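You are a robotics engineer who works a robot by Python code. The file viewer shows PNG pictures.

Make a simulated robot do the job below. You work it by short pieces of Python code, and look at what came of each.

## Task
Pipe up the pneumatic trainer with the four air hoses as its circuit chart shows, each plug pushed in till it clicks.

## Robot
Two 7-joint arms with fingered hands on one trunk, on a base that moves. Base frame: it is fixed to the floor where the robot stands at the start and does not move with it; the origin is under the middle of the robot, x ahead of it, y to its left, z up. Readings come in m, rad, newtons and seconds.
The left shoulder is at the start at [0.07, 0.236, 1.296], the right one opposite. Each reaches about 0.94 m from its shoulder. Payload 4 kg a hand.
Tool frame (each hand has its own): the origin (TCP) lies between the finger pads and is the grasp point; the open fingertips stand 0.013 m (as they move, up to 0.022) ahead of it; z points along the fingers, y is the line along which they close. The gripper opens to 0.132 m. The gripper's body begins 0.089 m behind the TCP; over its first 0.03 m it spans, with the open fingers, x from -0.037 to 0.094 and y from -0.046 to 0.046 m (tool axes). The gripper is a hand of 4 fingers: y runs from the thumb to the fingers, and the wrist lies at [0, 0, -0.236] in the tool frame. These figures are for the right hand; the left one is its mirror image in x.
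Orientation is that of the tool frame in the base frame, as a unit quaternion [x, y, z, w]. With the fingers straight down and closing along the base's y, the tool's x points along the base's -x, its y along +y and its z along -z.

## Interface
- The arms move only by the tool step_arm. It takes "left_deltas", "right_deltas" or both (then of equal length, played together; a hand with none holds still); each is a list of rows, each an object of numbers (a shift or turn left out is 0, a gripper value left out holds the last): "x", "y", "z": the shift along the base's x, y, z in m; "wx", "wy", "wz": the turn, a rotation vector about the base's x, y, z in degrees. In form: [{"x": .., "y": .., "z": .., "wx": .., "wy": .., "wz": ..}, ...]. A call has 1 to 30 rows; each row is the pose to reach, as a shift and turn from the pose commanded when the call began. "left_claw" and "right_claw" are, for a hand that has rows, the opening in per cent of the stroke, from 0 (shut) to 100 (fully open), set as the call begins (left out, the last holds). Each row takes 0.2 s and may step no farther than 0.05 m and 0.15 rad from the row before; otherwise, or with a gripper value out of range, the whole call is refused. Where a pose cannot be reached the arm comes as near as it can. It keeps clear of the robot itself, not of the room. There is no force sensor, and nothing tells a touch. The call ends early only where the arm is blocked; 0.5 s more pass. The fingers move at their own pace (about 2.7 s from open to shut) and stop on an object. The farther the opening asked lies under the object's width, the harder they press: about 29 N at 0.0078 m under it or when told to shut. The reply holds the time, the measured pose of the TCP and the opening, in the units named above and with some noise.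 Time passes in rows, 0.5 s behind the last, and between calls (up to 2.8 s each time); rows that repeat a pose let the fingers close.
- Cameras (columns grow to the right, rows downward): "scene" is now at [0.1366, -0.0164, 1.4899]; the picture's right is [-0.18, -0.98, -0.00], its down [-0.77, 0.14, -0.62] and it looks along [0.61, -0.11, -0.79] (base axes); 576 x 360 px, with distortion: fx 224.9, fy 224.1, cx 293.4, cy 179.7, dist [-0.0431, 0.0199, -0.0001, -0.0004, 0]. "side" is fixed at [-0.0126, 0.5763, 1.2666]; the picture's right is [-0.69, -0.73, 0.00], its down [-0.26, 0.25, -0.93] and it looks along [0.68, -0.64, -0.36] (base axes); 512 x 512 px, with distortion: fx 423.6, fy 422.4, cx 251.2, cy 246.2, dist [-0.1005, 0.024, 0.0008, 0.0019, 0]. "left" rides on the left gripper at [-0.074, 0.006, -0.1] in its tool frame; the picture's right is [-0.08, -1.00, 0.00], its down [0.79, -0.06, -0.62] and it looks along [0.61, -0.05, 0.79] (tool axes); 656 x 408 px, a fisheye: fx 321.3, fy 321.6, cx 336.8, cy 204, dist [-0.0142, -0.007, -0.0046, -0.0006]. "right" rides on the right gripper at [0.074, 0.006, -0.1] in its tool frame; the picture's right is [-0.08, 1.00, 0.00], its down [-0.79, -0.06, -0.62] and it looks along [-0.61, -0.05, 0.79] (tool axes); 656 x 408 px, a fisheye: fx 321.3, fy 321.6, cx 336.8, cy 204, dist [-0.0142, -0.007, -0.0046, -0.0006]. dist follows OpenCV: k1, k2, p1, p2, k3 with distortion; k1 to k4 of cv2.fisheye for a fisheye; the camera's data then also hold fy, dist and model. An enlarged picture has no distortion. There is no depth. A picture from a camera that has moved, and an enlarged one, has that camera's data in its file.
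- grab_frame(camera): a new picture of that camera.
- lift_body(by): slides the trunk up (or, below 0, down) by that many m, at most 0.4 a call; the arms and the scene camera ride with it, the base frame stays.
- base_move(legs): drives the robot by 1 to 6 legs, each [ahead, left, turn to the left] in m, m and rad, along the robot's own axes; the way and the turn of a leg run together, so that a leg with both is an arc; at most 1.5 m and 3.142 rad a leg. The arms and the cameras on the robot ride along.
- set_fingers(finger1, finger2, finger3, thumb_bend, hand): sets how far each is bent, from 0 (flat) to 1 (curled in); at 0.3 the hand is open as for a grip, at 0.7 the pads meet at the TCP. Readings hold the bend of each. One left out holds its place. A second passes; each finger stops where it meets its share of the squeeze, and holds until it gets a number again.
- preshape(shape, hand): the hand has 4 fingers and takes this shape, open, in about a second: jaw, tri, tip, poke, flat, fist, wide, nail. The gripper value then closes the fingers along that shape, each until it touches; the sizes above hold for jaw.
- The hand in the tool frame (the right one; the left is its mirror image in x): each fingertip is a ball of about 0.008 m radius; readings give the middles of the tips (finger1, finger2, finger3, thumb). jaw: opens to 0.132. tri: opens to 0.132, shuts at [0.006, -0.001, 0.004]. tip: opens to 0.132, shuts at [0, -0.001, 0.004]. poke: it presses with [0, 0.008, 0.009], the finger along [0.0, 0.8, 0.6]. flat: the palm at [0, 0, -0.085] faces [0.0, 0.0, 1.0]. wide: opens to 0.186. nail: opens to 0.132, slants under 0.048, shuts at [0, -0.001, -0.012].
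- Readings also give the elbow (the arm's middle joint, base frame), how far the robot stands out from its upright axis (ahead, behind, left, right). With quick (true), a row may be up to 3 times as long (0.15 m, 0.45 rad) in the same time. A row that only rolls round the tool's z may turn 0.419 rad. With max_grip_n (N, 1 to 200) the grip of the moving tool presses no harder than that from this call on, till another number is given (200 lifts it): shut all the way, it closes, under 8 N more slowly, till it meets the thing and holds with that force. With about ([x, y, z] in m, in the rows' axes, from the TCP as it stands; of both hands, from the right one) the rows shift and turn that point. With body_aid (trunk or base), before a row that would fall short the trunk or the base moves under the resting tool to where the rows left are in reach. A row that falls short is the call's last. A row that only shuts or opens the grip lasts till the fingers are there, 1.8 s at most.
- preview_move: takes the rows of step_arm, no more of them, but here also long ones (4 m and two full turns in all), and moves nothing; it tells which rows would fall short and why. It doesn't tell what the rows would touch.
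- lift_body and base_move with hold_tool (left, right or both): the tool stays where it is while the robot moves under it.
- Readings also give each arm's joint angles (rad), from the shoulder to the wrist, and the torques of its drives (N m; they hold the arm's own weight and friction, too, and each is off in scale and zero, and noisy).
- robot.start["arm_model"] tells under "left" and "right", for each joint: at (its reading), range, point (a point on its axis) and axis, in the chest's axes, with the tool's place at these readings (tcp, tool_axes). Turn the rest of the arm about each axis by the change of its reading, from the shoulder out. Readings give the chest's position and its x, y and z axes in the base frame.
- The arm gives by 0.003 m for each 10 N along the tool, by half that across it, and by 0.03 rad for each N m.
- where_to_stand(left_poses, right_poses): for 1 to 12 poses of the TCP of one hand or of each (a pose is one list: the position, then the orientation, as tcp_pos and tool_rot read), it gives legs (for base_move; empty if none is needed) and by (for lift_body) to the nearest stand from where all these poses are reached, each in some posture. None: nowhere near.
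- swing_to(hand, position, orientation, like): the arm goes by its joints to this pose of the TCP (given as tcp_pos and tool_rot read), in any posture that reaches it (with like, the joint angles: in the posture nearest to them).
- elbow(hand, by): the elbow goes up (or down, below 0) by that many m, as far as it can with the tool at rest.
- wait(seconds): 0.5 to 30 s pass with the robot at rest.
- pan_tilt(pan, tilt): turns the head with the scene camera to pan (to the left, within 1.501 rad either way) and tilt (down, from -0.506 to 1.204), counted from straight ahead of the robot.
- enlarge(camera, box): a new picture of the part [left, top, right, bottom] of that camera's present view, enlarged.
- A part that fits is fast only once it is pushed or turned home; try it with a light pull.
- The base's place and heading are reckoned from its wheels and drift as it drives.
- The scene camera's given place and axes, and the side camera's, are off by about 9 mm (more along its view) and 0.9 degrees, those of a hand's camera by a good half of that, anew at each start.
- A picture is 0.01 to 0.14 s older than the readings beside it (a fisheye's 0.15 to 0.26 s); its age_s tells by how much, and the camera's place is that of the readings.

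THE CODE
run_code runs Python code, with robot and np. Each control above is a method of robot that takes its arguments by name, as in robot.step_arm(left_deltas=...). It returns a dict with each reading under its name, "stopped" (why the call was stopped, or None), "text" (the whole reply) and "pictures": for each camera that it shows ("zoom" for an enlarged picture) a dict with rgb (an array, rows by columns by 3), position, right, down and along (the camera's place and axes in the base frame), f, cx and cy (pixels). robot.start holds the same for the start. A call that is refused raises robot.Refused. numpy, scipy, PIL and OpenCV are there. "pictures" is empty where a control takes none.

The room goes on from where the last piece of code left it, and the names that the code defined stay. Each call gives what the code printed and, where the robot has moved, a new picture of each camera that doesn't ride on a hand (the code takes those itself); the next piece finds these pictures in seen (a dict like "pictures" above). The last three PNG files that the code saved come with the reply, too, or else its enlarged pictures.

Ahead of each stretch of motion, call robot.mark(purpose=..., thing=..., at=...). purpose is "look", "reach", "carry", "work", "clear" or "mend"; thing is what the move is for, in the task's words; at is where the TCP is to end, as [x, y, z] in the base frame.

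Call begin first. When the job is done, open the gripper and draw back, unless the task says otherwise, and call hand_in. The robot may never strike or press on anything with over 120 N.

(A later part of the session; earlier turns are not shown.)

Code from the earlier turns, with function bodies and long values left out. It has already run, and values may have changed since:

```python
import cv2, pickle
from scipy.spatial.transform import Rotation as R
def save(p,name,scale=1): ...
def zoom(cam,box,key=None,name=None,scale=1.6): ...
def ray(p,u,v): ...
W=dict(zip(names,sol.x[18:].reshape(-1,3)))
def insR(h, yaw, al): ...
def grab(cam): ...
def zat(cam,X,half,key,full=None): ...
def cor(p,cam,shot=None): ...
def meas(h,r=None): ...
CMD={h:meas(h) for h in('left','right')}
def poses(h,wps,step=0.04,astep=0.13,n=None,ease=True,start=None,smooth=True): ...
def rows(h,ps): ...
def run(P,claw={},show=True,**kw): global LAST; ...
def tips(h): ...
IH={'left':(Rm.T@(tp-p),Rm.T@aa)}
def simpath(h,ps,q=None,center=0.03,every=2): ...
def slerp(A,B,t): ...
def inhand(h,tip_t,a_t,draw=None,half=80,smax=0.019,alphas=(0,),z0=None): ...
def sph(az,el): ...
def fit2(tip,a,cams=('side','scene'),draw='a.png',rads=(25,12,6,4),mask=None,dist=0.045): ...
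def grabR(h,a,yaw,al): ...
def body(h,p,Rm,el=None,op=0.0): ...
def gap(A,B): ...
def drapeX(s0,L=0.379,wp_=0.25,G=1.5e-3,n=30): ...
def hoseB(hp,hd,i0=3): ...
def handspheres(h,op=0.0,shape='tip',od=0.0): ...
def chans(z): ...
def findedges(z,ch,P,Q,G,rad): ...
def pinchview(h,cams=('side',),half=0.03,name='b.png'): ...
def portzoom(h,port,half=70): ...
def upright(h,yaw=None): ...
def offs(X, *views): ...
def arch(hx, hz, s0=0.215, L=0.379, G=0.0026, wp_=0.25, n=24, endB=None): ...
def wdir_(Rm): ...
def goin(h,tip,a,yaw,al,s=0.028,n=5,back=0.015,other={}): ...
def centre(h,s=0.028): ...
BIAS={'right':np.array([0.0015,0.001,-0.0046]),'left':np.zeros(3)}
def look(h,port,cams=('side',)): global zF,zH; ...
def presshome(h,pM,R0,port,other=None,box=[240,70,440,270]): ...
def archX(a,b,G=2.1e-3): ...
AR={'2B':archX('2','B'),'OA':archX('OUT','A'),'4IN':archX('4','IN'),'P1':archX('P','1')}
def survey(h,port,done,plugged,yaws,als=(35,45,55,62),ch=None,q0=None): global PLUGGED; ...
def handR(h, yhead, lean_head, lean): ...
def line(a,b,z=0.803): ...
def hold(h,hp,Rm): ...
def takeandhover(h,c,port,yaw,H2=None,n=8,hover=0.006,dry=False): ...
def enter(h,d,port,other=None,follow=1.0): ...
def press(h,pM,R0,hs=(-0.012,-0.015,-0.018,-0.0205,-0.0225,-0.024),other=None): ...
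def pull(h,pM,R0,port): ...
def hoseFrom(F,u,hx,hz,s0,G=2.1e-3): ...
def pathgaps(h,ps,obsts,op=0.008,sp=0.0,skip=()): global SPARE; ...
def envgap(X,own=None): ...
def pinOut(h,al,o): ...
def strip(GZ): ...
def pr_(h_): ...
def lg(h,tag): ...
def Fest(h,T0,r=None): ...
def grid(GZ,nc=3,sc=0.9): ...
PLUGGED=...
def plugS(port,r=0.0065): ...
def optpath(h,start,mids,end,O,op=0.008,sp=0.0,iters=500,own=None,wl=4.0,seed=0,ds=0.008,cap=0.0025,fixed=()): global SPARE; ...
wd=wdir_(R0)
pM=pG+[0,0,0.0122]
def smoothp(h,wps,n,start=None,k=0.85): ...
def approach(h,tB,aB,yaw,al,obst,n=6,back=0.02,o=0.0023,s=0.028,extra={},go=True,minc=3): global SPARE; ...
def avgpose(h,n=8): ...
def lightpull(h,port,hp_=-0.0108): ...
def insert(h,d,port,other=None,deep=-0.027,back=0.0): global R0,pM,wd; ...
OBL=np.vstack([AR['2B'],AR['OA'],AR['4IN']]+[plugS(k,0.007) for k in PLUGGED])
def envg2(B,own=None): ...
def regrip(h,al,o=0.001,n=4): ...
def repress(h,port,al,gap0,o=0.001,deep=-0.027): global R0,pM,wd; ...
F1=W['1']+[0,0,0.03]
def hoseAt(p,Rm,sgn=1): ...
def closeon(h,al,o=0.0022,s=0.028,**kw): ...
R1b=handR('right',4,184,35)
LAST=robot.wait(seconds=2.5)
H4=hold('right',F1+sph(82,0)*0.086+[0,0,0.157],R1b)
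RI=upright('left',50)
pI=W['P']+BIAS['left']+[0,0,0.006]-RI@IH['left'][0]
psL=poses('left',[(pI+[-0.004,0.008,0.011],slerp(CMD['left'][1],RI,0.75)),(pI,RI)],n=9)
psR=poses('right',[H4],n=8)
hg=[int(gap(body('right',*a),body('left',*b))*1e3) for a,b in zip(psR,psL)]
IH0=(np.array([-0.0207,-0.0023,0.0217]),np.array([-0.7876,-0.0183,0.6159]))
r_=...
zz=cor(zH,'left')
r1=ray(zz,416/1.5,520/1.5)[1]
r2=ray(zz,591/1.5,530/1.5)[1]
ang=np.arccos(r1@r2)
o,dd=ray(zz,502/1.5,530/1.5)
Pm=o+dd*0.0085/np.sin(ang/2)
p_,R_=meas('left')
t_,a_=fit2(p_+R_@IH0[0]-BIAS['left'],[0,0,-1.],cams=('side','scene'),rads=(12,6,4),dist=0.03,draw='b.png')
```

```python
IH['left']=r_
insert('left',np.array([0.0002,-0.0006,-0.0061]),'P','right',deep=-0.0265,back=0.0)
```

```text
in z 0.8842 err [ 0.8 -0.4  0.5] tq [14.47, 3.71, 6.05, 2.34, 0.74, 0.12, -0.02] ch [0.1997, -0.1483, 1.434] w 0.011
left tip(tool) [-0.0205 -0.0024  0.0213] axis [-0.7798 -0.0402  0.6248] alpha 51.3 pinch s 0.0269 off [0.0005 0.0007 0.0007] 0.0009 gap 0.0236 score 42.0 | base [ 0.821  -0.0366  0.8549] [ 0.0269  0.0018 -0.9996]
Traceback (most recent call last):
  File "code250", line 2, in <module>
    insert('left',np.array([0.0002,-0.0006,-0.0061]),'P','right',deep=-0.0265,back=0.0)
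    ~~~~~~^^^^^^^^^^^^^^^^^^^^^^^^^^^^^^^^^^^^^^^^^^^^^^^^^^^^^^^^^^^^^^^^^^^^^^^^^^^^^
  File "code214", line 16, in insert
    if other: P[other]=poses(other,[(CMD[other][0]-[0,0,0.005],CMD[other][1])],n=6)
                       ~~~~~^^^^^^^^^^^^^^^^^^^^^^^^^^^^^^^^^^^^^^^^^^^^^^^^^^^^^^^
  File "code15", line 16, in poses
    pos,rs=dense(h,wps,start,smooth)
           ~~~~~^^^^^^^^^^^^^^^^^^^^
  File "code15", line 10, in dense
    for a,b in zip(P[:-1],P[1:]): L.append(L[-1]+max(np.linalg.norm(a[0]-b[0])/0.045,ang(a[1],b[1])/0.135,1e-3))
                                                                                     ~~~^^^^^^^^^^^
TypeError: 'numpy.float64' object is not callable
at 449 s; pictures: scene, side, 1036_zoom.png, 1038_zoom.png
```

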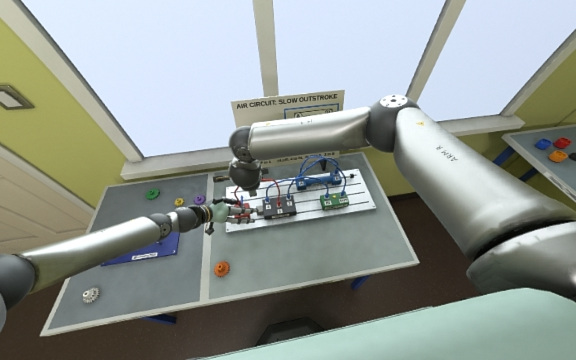

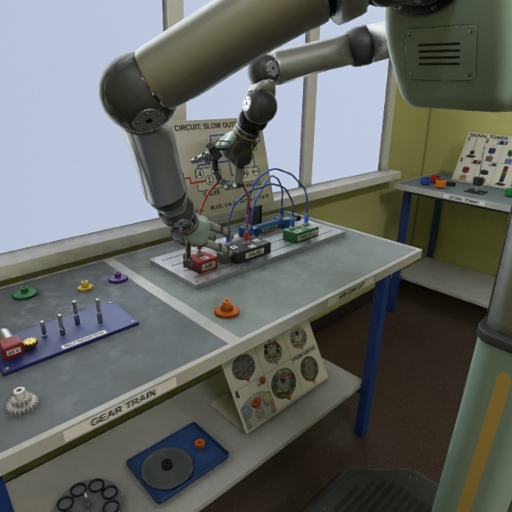

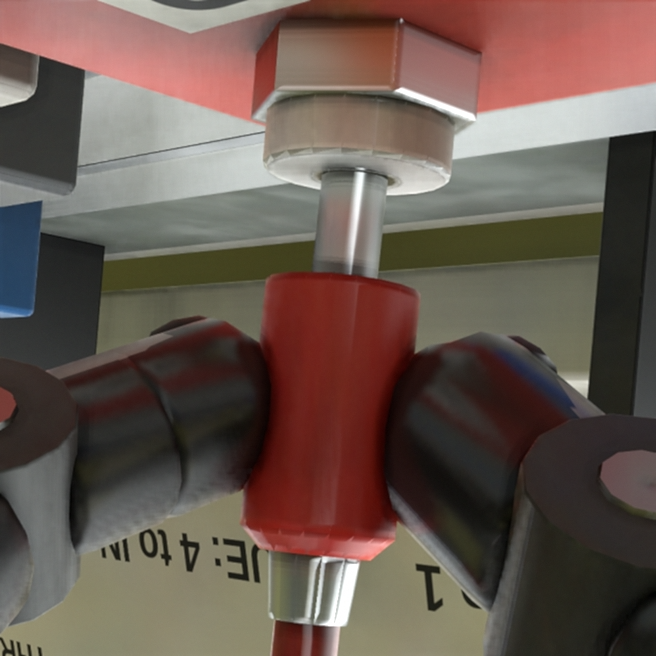

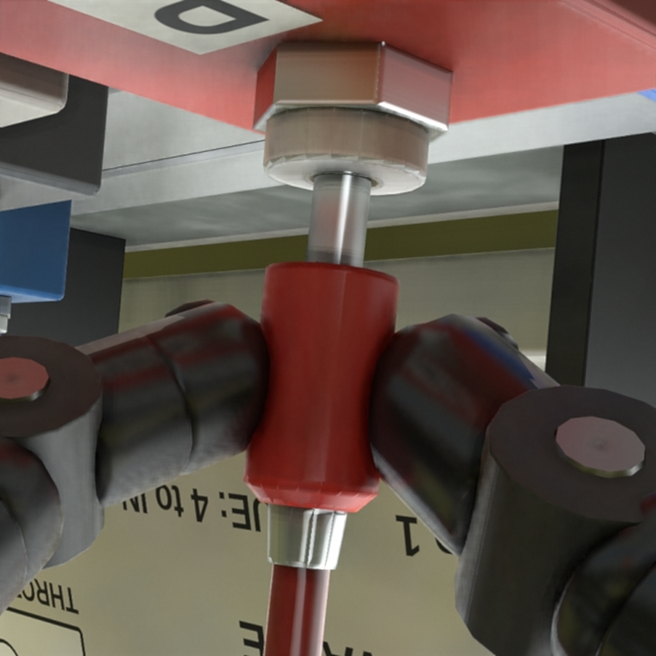

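```python
def ang(A,B): return R.from_matrix(A@B.T).magnitude()
hs=[-0.011,-0.015,-0.019,-0.022,-0.025,-0.0275,-0.0275]
run({'left':[pr_(h_) for h_ in hs],'right':poses('right',[(CMD['right'][0]-[0,0,0.004],CMD['right'][1])],n=6)},show=False);lg('left','press')
save(zoom('left',[300,125,390,215]),'a.png',1.0)
```

```text
press z 0.8742 err [ 1.9 -0.3 11. ] tq [7.44, 4.65, -0.18, -1.21, -2.52, -1.45, -0.04] ch [0.1973, -0.1477, 1.4327] w 0.0113
at 451 s; pictures: scene, side, a.png
```

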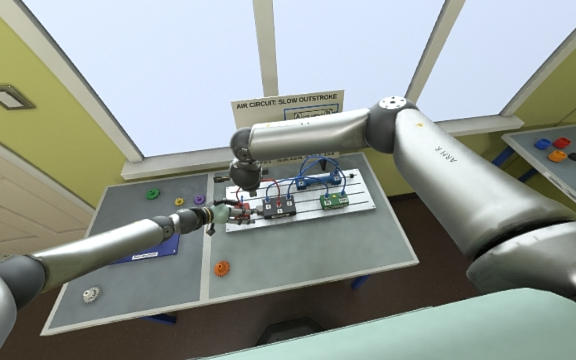

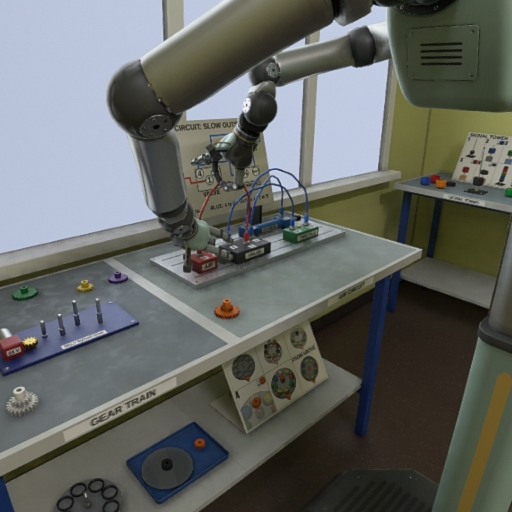

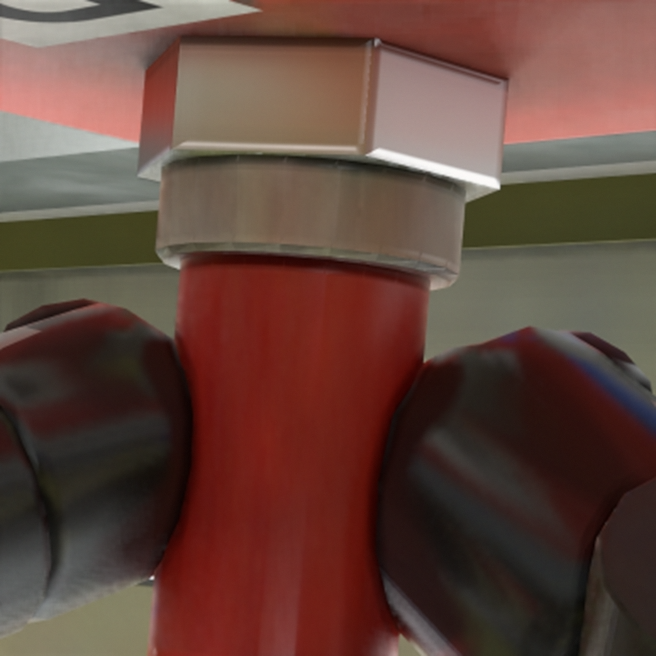

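```python
z1=lightpull('left','P',-0.012);save(zoom('left',[300,125,390,215]),'a.png',1.0);PLUGGED.add('P')
pPn=pr_(-0.0152)[0];RL=CMD['left'][1];pr0,Rr=CMD['right']
OALL=np.vstack([AR[k] for k in ('2B','OA','4IN','P1')]+[plugS(k,0.007) for k in PLUGGED])
wL=[(pPn+wd*0.035+[0,0,0.012],RL),(np.array([0.72,0.07,0.95]),insR('left',40,48)),(np.array([0.63,0.13,1.0]),insR('left',25,45))]
psL=poses('left',wL,start=(pPn,RL),n=12)
wR=[(pr0-Rr[:,2]*0.05+[0,0,0.02],Rr),(np.array([0.72,-0.20,1.13]),handR('right',22,195,35)),(np.array([0.62,-0.36,1.12]),handR('right',50,200,35))]
psR=poses('right',wR,n=13)
pathgaps('left',psL,{'all':OALL},op=0.008,skip=('portP',));pathgaps('left',psL[3:],{'all':OALL},op=0.06,skip=('portP',));pathgaps('right',psR,{'all':OALL},op=0.012);pathgaps('right',psR[3:],{'all':OALL},op=0.06)
print([int(gap(body('right',*a),body('left',*b))*1e3) for a,b in zip(psR,psL)])
print(robot.preview_move(right_deltas=rows('right',psR),left_deltas=rows('left',psL+[psL[-1]]))['text'][:100]);simpath('right',psR,every=4)
```

```text
pull z 0.8774 err [ 0.3  0.7 -1.3] tq [21.55, 3.26, 11.78, 5.18, 3.54, 1.05, 0.04] ch [0.2035, -0.1472, 1.4336] w 0.0108
all [10, 28, 49, 71, 91, 111, 133, 155, 177, 200, 219, 227]
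left clear: [('air', 17, 'th', 0), ('valve', 49, 'f2', 0), ('board', 51, 'f1', 0), ('table', 62, 'f1', 0), ('port4', 87, 'f3', 0)]
all [94, 109, 125, 143, 161, 179, 199, 218, 227]
left clear: [('air', 84, 'f2', 0), ('board', 90, 'f2', 0), ('table', 96, 'f1', 0), ('valve', 96, 'f2', 0), ('hub', 99, 'cam', 0)]
all [12, 25, 53, 75, 94, 111, 129, 149, 160, 171, 183, 197, 204]
right clear: [('port4', 132, 'th', 0), ('portP', 138, 'th', 0), ('chart', 144, 'f3', 0), ('port1', 145, 'th', 0), ('valve', 168, 'th', 0)]
all [96, 112, 122, 133, 146, 162, 172, 181, 192, 197]
right clear: [('port1', 189, 'th', 0), ('port4', 200, 'th', 0), ('chart', 207, 'f3', 0), ('port2', 214, 'th', 0), ('valve', 218, 'th', 0)]
[105, 132, 152, 176, 197, 220, 245, 265, 279, 297, 318, 337]
right hand would fall short: row 12, 13 (row 12: joint 4 at its end (1 is at the shoulder); short by
0 [ 1.38  0.13 -1.7   1.52 -1.21 -0.76  2.8 ] e 0.0 m 0.2 [ 0.61 -0.4   1.37]
4 [ 1.55  0.35 -1.68  1.99 -1.38 -0.67  2.91] e 0.0 m 0.08 [ 0.61 -0.47  1.42]
8 [ 1.63  0.76 -1.79  2.39 -1.23 -0.69  2.53] e 0.0 m 0.12 [ 0.54 -0.6   1.45]
12 [ 1.52  1.28 -1.76  2.51 -1.01 -0.68  1.79] e 0.0392 m 0.0 [ 0.4  -0.71  1.42]
at 452 s; pictures: scene, side, a.png
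```

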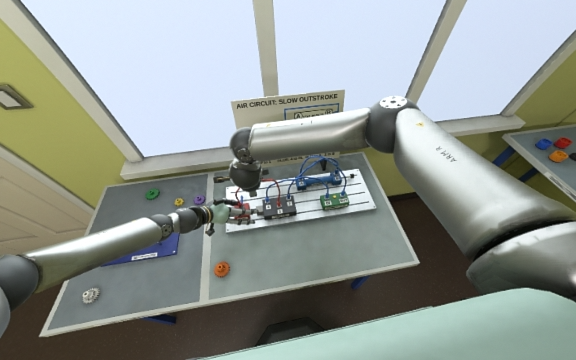

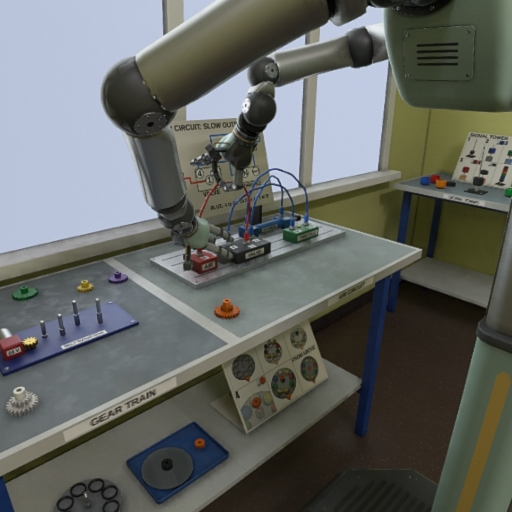

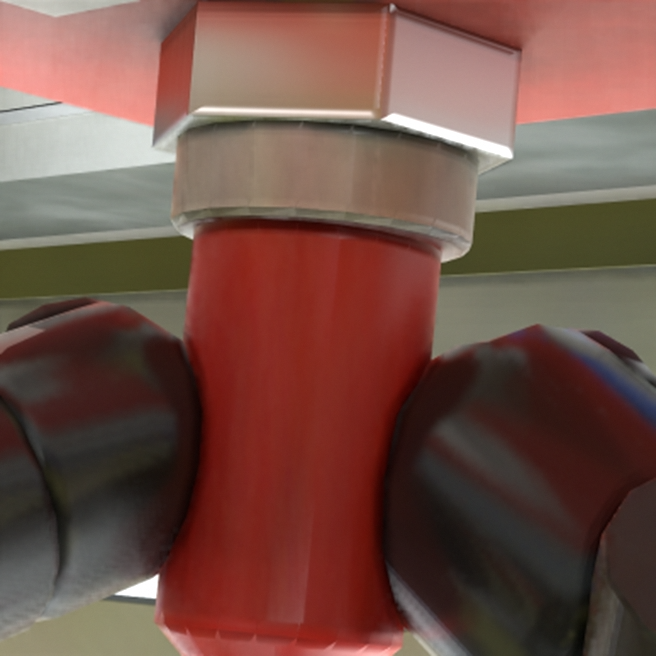

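```python
wR=[(pr0-Rr[:,2]*0.05+[0,0,0.02],Rr),(np.array([0.72,-0.20,1.11]),handR('right',22,195,33)),(np.array([0.635,-0.39,1.04]),handR('right',52,195,30))]
psR=poses('right',wR,n=13);SPARE=0
gR=[int(gap(body('right',*a,op=0.012 if i<3 else 0.06),OALL)*1e3) for i,a in enumerate(psR)];SPARE=1.3;print(gR)
t_=robot.preview_move(right_deltas=rows('right',psR),left_deltas=rows('left',psL+[psL[-1]]))['text'];print(t_[:100])
if t_.startswith('every') and min(gR)>8:
    robot.mark(purpose='clear',thing='red hose',at=[float(v) for v in wL[-1][0]])
    run({'left':[(pPn,RL)]*4,'right':[(pr0,Rr)]*4},{'left':22,'right':26},show=False);print(LAST['left_gripper_width'],LAST['right_gripper_width'])
    z1=zoom('left',[300,125,390,215])
    if LAST['left_gripper_width']>0.024 and LAST['right_gripper_width']>0.018:
        run({'left':psL,'right':psR},{'left':100,'right':100})
    save(z1,'a.png',0.8);save(zoom('side',[170,150,330,290]),'b.png',1.7);save(zoom('scene',[215,135,385,245]),'c.png',1.7)
```

```text
[11, 28, 55, 90, 97, 107, 119, 131, 131, 130, 131, 134, 135]
every row is in reach
left fingertips at the last pose, as now bent (base frame): [[0.583, 0.063, 0.
0.028 0.0345
left tcp [0.63   0.1295 0.9999] err mm [ 0.  -0.5 -0.1] rot err [-0.01 -0.19 -0.12] w 0.1321 
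  q [0.857, 1.477, -1.798, 2.257, 0.126, -0.473, -0.391] elbow [0.3089, 0.4297, 1.3898] 
  tq [6.15, 7.76, 5.66, 4.7, 1.13, 0.18, 0.01] chest [0.1968, -0.1489, 1.436]
right tcp [ 0.6329 -0.3914  1.0408] err mm [-2.1 -1.4  0.8] rot err [ 0.26  0.15 -0.22] w 0.132 
  q [1.447, 1.232, -1.948, 2.379, -0.773, -0.724, 1.501] elbow [0.4033, -0.7006, 1.4063] 
  tq [10.67, 1.19, 6.49, 3.6, 0.79, -0.35, -0.06] chest [0.1968, -0.1489, 1.436]
at 458 s; pictures: scene, side, a.png, b.png, c.png
```

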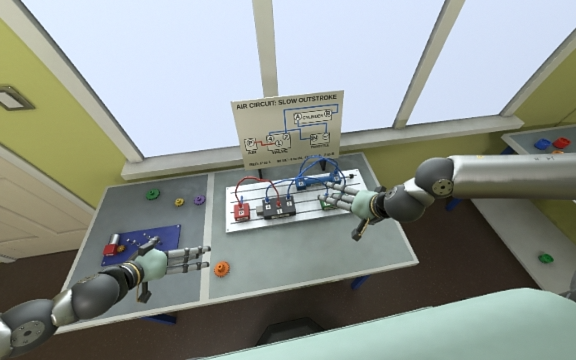

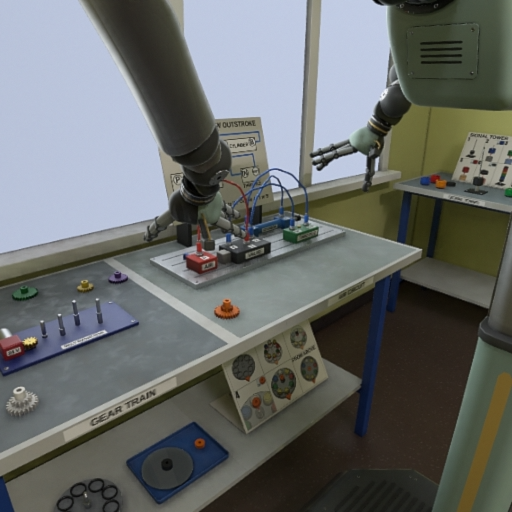

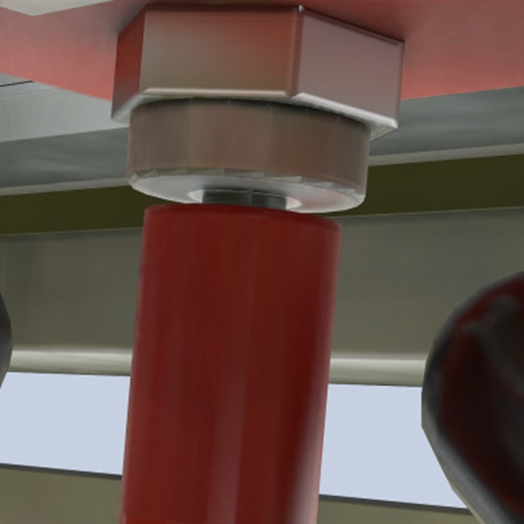

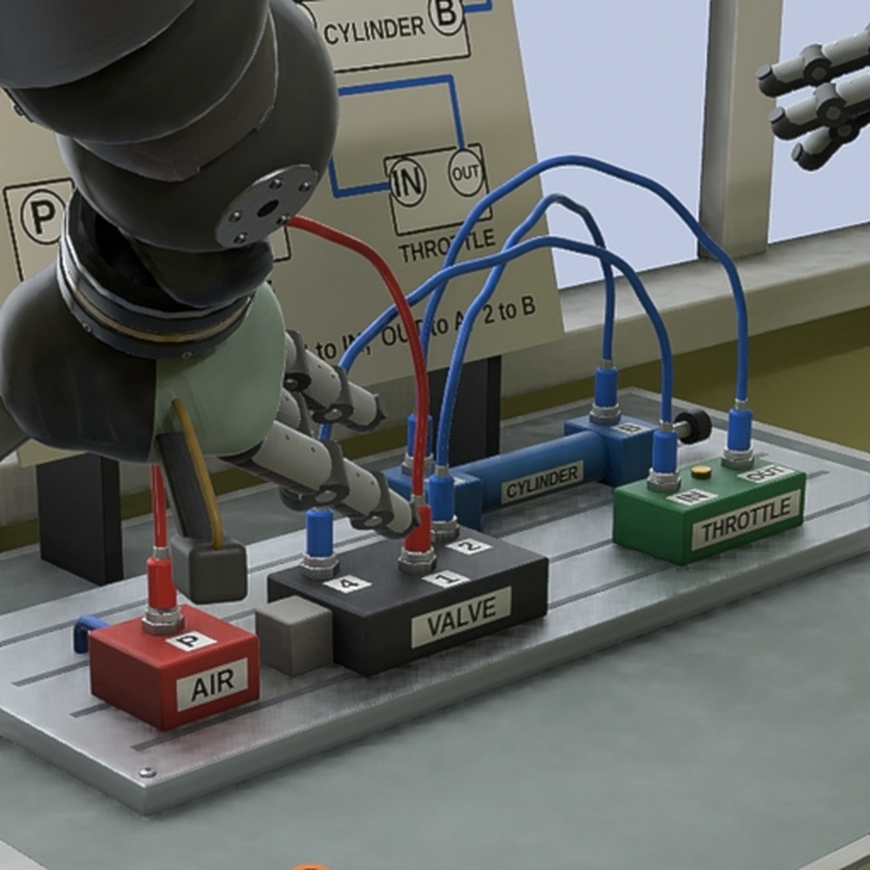

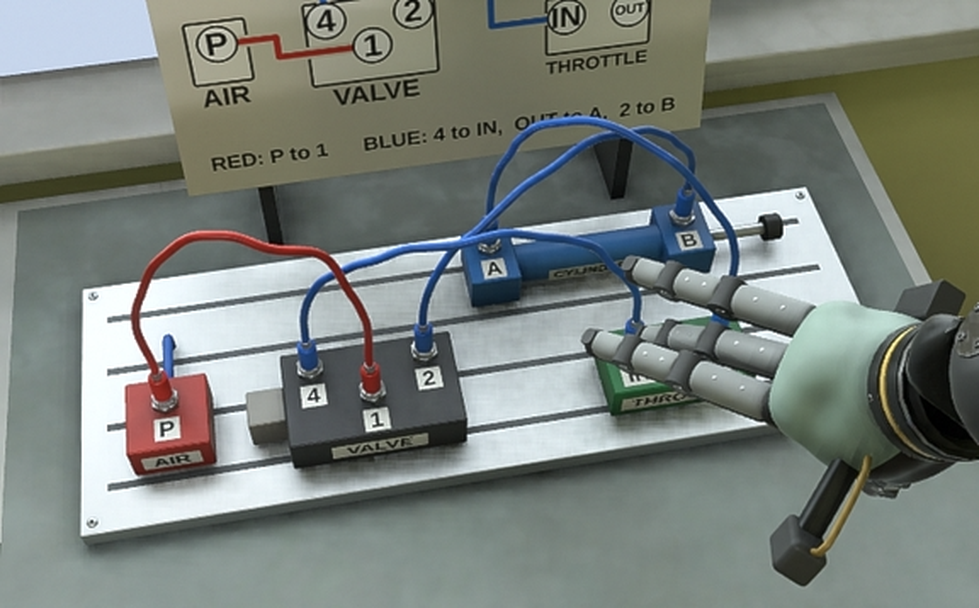

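```python
def allplugs(cam='side',r=0.018):
    ims=[]
    for k in ('P','4','1','2','A','IN','OUT','B'):
        f=grab(cam);X=W[k]+[0,0,0.006];z=zat(cam,X,max(int(r*f['f']/np.linalg.norm(X-f['position'])),6),'t'+k,full=cor(f,cam))
        im=cv2.resize(z['rgb'],(450,450),interpolation=cv2.INTER_CUBIC);cv2.putText(im,k,(10,40),cv2.FONT_HERSHEY_SIMPLEX,1.3,(255,255,0),2);ims.append(im)
    save(np.vstack([np.hstack(ims[:4]),np.hstack(ims[4:])]),'a.png',1.0)
allplugs()
```

```text
at 458 s; pictures: a.png
```

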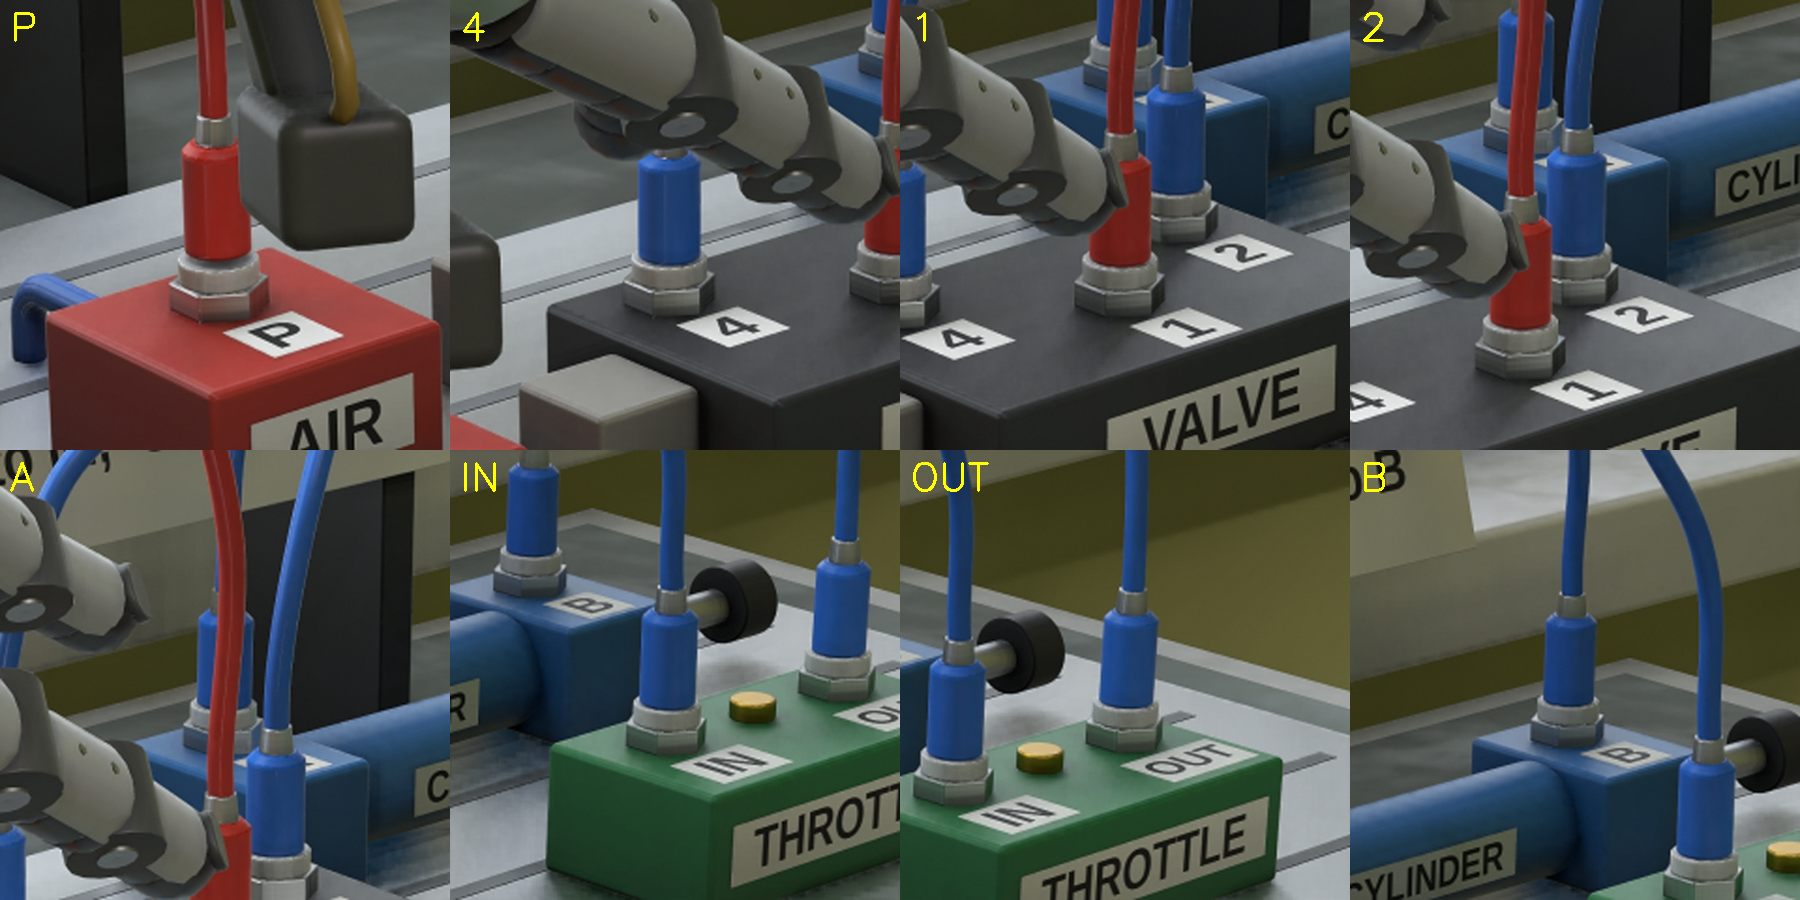

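```python
RPn=insR('left',50,50);pPg=W['P']+BIAS['left']+[0,0,0.016]-RPn@pinOut('left',50,0.001);preP=(pPg+wdir_(RPn)*0.028+[0,0,0.005],RPn)
psL=poses('left',[(np.array([0.73,0.06,0.935]),insR('left',42,48)),preP],n=12)
pathgaps('left',psL,{'all':OALL},op=0.008,skip=('portP',));pathgaps('left',psL[:9],{'all':OALL},op=0.05,skip=('portP',))
t_=robot.preview_move(left_deltas=rows('left',psL))['text'];print(t_[:40])
if t_.startswith('every'):
    robot.mark(purpose='mend',thing='plug in port P, press flush again',at=[float(v) for v in pPg])
    run({'left':psL+[psL[-1]]},{'left':22})
    p_,R_=meas('left');tipw=W['P']+BIAS['left']-[0,0,0.012]
    IH['left']=inhand('left',R_.T@(tipw-p_),R_.T@[0,0,-1.],draw='a.png',smax=1)
```

```text
all [219, 203, 183, 164, 144, 125, 106, 87, 67, 47, 28, 21]
left clear: [('air', 23, 'f2', 11), ('board', 57, 'th', 11), ('valve', 63, 'f2', 11), ('table', 67, 'f1', 11), ('gear', 93, 'cam', 10)]
all [218, 200, 183, 166, 150, 133, 117, 101, 85]
left clear: [('air', 74, 'f2', 8), ('board', 84, 'f2', 8), ('table', 92, 'f1', 8), ('valve', 93, 'f2', 8), ('hub', 99, 'f1', 6)]
every row is in reach
left fingertips at
left tcp [ 0.7983 -0.0116  0.8851] err mm [-0.1 -0.3  0.1] rot err [-0.13  0.32 -0.12] w 0.0303 
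  q [0.951, 0.787, -1.777, 1.426, -0.037, 0.016, -0.449] elbow [0.4796, 0.3113, 1.2724] 
  tq [15.18, 3.71, 7.4, 2.68, 1.32, 0.33, 0.01] chest [0.1985, -0.1493, 1.4344]
left tip(tool) [-0.007  -0.001   0.0484] axis [-0.7846 -0.0018  0.62  ] alpha 51.7 pinch s 0.0331 off [ 0.019  -0.0008  0.0241] 0.0307 gap 0.0454 score 71.5 | base [ 0.8198 -0.036   0.8486] [-0.0231  0.0215 -0.9995]
at 462 s; pictures: scene, side, a.png
```

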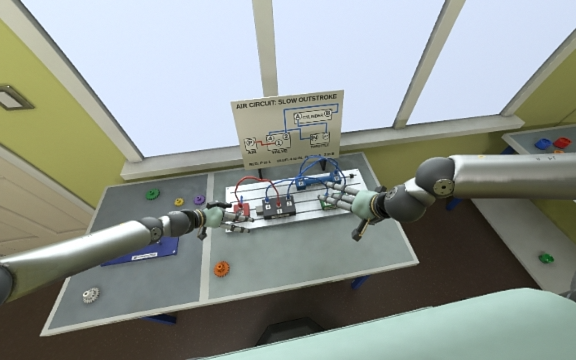

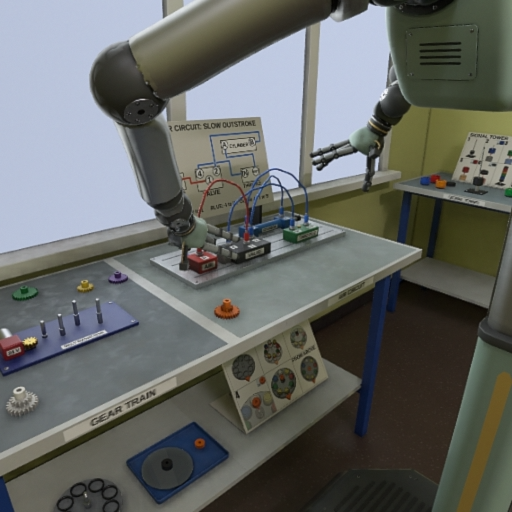

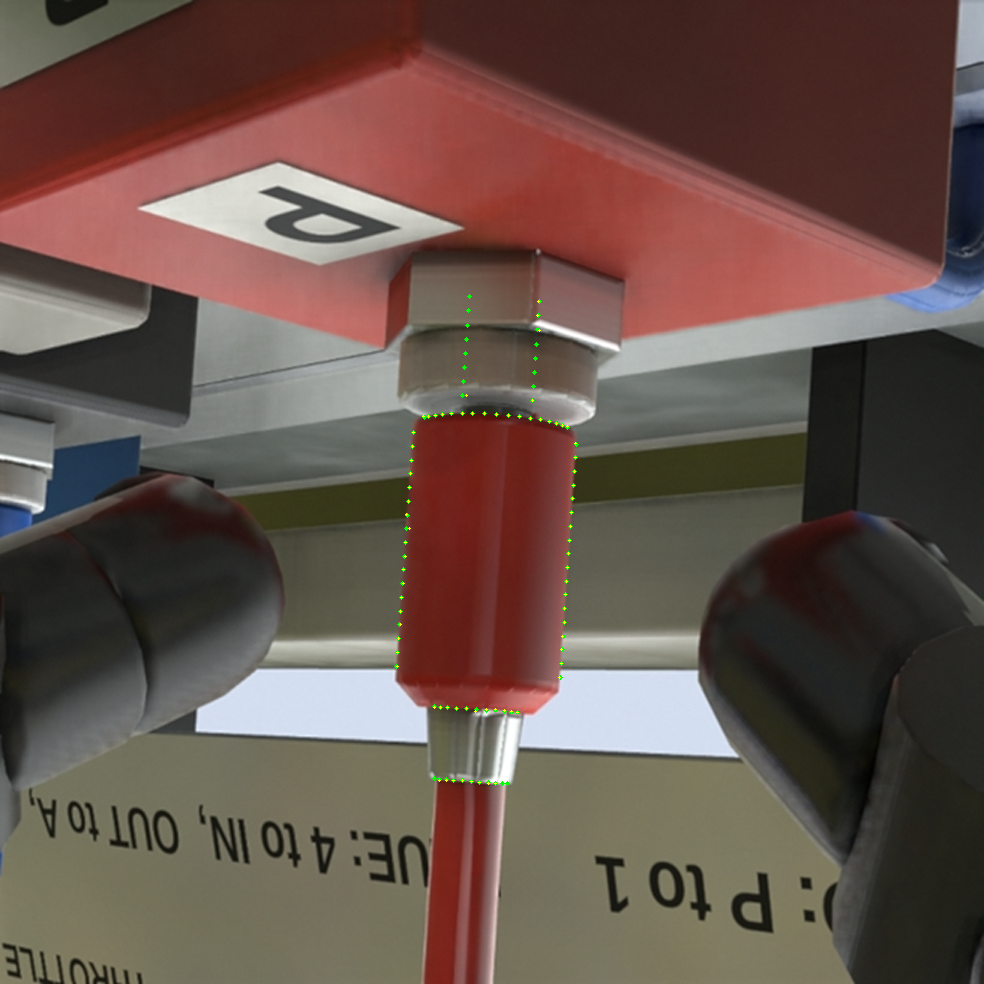

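```python
regrip('left',51,o=0.0008)
tt,at=IH['left'];c_=tt-at*0.028-pinOut('left',51,0.0008);print(c_*1e3)
if np.linalg.norm(c_)<0.004: repress('left','P',51,0.0015,o=0.0008,deep=-0.027);save(zoom('left',[300,125,390,215]),'b.png',1.0)
```

```text
all [102, 93, 84, 80]
left clear: [('air', 17, 'th', 3), ('valve', 41, 'f2', 3), ('board', 47, 'f1', 3), ('table', 61, 'f1', 3), ('gear', 94, 'cam', 0)]
left tcp [ 0.8179 -0.0348  0.8799] err mm [ 0.6 -1.4  0.4] rot err [-0.13  0.32 -0.12] w 0.0303 
  q [0.953, 0.709, -1.763, 1.346, -0.056, 0.021, -0.435] elbow [0.4918, 0.2917, 1.2632] 
  tq [16.15, 2.75, 7.28, 3.15, 1.44, 0.2, -0.06] chest [0.1986, -0.1494, 1.4344]
left tip(tool) [-0.0219 -0.0004  0.0228] axis [-0.7844 -0.0048  0.6203] alpha 51.7 pinch s 0.029 off [ 0.0008 -0.0001  0.001 ] 0.0013 gap 0.0454 score 63.5 | base [ 0.8202 -0.0372  0.8485] [-0.0205  0.0232 -0.9995]
[-0.4331  0.5435  0.2116]
left tip(tool) [-0.0219 -0.0004  0.0228] axis [-0.783  -0.0051  0.622 ] alpha 51.5 pinch s 0.0289 off [ 0.0008 -0.0001  0.001 ] 0.0013 gap 0.0454 score 60.0 | base [ 0.8202 -0.0372  0.8485] [-0.0189  0.0216 -0.9996]
[-0.4605  0.5432  0.1562]
left tcp [ 0.8176 -0.0343  0.8791] err mm [ 0.9 -0.6  0.1] rot err [-0.08  0.42 -0.14] w 0.0119 
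  q [0.953, 0.707, -1.763, 1.346, -0.056, 0.021, -0.435] elbow [0.4938, 0.2875, 1.2643] 
  tq [16.76, 3.46, 7.8, 3.07, 1.55, 0.43, 0.04] chest [0.199, -0.1494, 1.4343]
tool [[-0.0223, 0.0775, 0.0036], [0.0009, 0.0106, 0.0037], [0.0231, 0.0802, 0.0035], [-0.0002, -0.0144, 0.0019]] [0.26, 0.69, 0.23, 0.66]
base [[0.7506, -0.0751, 0.8602], [0.8116, -0.0437, 0.8775], [0.7674, -0.0991, 0.895], [0.8295, -0.0261, 0.8776]]
left tip(tool) [-0.0218 -0.0007  0.022 ] axis [-0.7724 -0.0112  0.635 ] alpha 50.6 pinch s 0.029 off [0.0006 0.0015 0.0008] 0.001 gap 0.025 score 41.0 | base [ 0.8197 -0.036   0.8483] [-0.0051  0.0135 -0.9999]
press z 0.8763 err [ 3.  -2.1 11.8] tq [6.45, 4.71, -0.38, -0.36, -2.41, -1.24, -0.09] ch [0.1955, -0.1503, 1.4338] w 0.0125
at 467 s; pictures: scene, side, a.png, b.png
```

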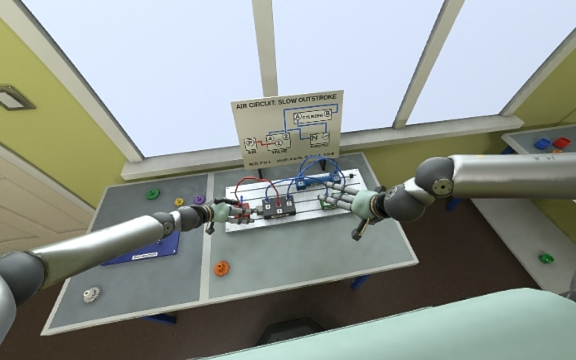

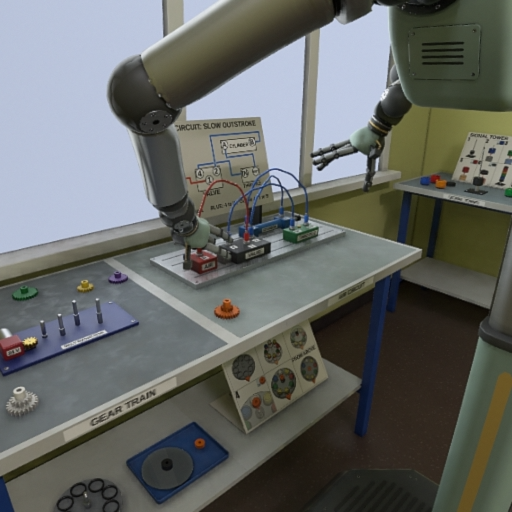

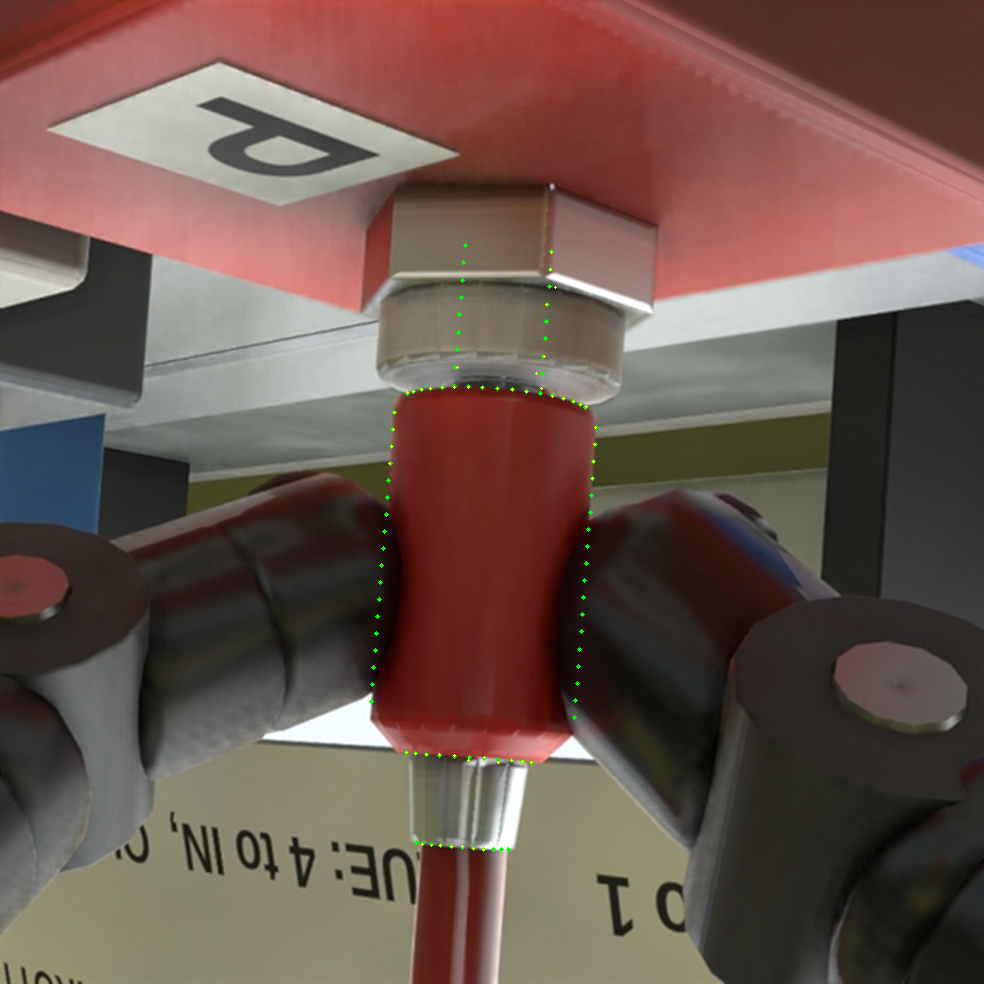

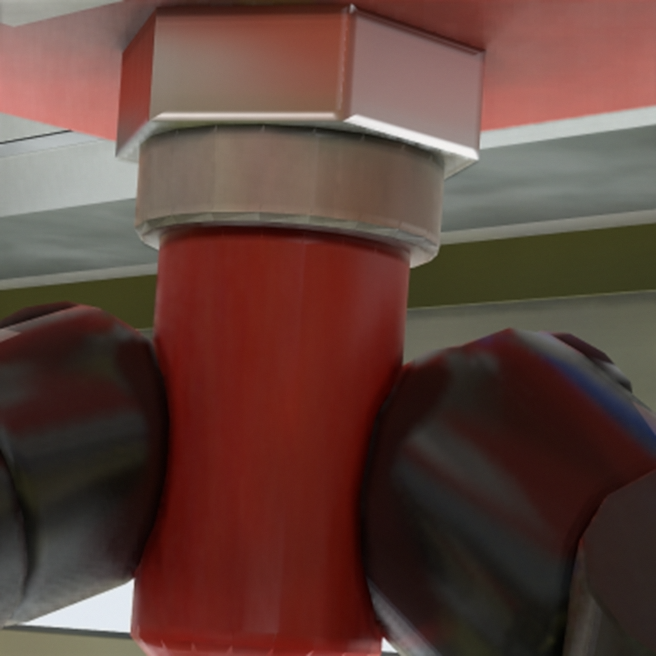

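```python
print(pM)
robot.mark(purpose='work',thing='light pull on the plug in port P',at=[float(v) for v in pr_(-0.0132)[0]])
run({'left':[pr_(h_) for h_ in (-0.021,-0.016,-0.0132,-0.0132)]},show=False);lg('left','pull');z0=zoom('left',[300,125,390,215])
pPn=pr_(-0.0152)[0];RL=CMD['left'][1]
robot.mark(purpose='clear',thing='plug in port P',at=[0.63,0.16,1.0])
run({'left':[(pPn,RL)]*4},{'left':22},show=False);print(LAST['left_gripper_width']);z1=zoom('left',[300,125,390,215]);grid([z0,z1],2,0.9)
```

```text
[ 0.8167 -0.0337  0.8915]
pull z 0.8769 err [ 1.8  0.1 -1.4] tq [16.09, 3.38, 7.12, 4.11, 1.4, 0.56, -0.05] ch [0.2002, -0.1506, 1.4323] w 0.0122
0.0321
at 469 s; pictures: scene, side, a.png
```

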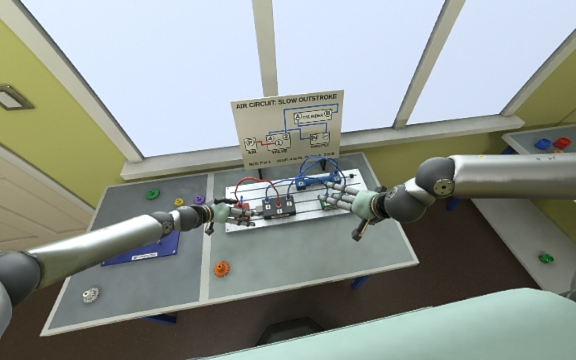

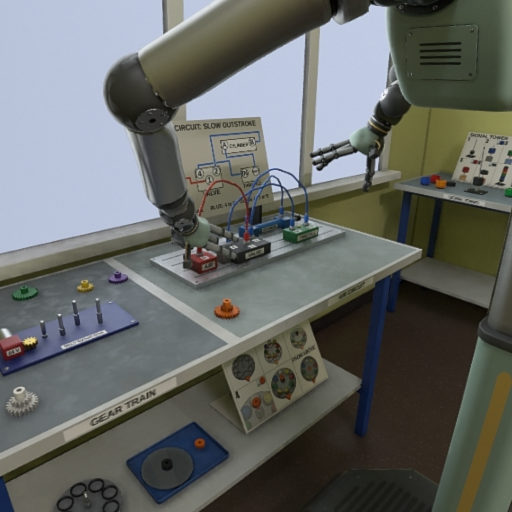

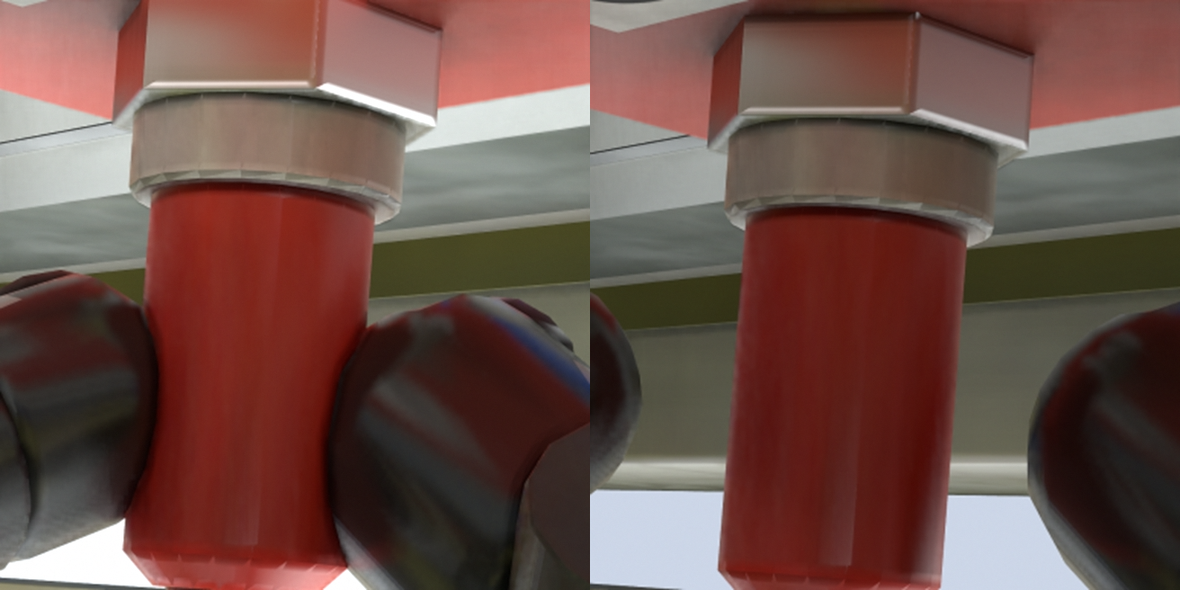

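```python
wL=[(pPn+wd*0.035+[0,0,0.012],RL),(np.array([0.74,0.09,0.95]),insR('left',42,48)),(np.array([0.70,0.21,1.02]),insR('left',30,45))]
psL=poses('left',wL,start=(pPn,RL),n=11);pathgaps('left',psL,{'all':OALL},op=0.008,skip=('portP',))
t_=robot.preview_move(left_deltas=rows('left',psL))['text'];print(t_[:40])
if t_.startswith('every'):
    robot.mark(purpose='clear',thing='plug in port P',at=[0.70,0.21,1.02])
    run({'left':psL},{'left':100})
    allplugs();save(zoom('side',[150,110,350,300]),'b.png',1.7);save(zoom('scene',[215,85,385,245]),'c.png',1.7)
```

```text
all [12, 34, 59, 85, 109, 134, 157, 174, 193, 214, 223]
left clear: [('air', 19, 'th', 0), ('valve', 52, 'f2', 0), ('board', 53, 'f1', 0), ('table', 63, 'f1', 0), ('port4', 89, 'f3', 0)]
every row is in reach
left fingertips at
left tcp [0.6998 0.2116 1.0208] err mm [-0.2  1.6  0.8] rot err [ 0.09 -0.08  0.05] w 0.1319 
  q [1.011, 1.527, -1.689, 2.011, -0.164, -0.117, -0.3] elbow [0.3042, 0.4313, 1.4061] 
  tq [7.66, 7.73, 7.7, 2.99, 1.29, 0.05, 0.06] chest [0.1982, -0.1474, 1.4353]
at 472 s; pictures: scene, side, a.png, b.png, c.png
```

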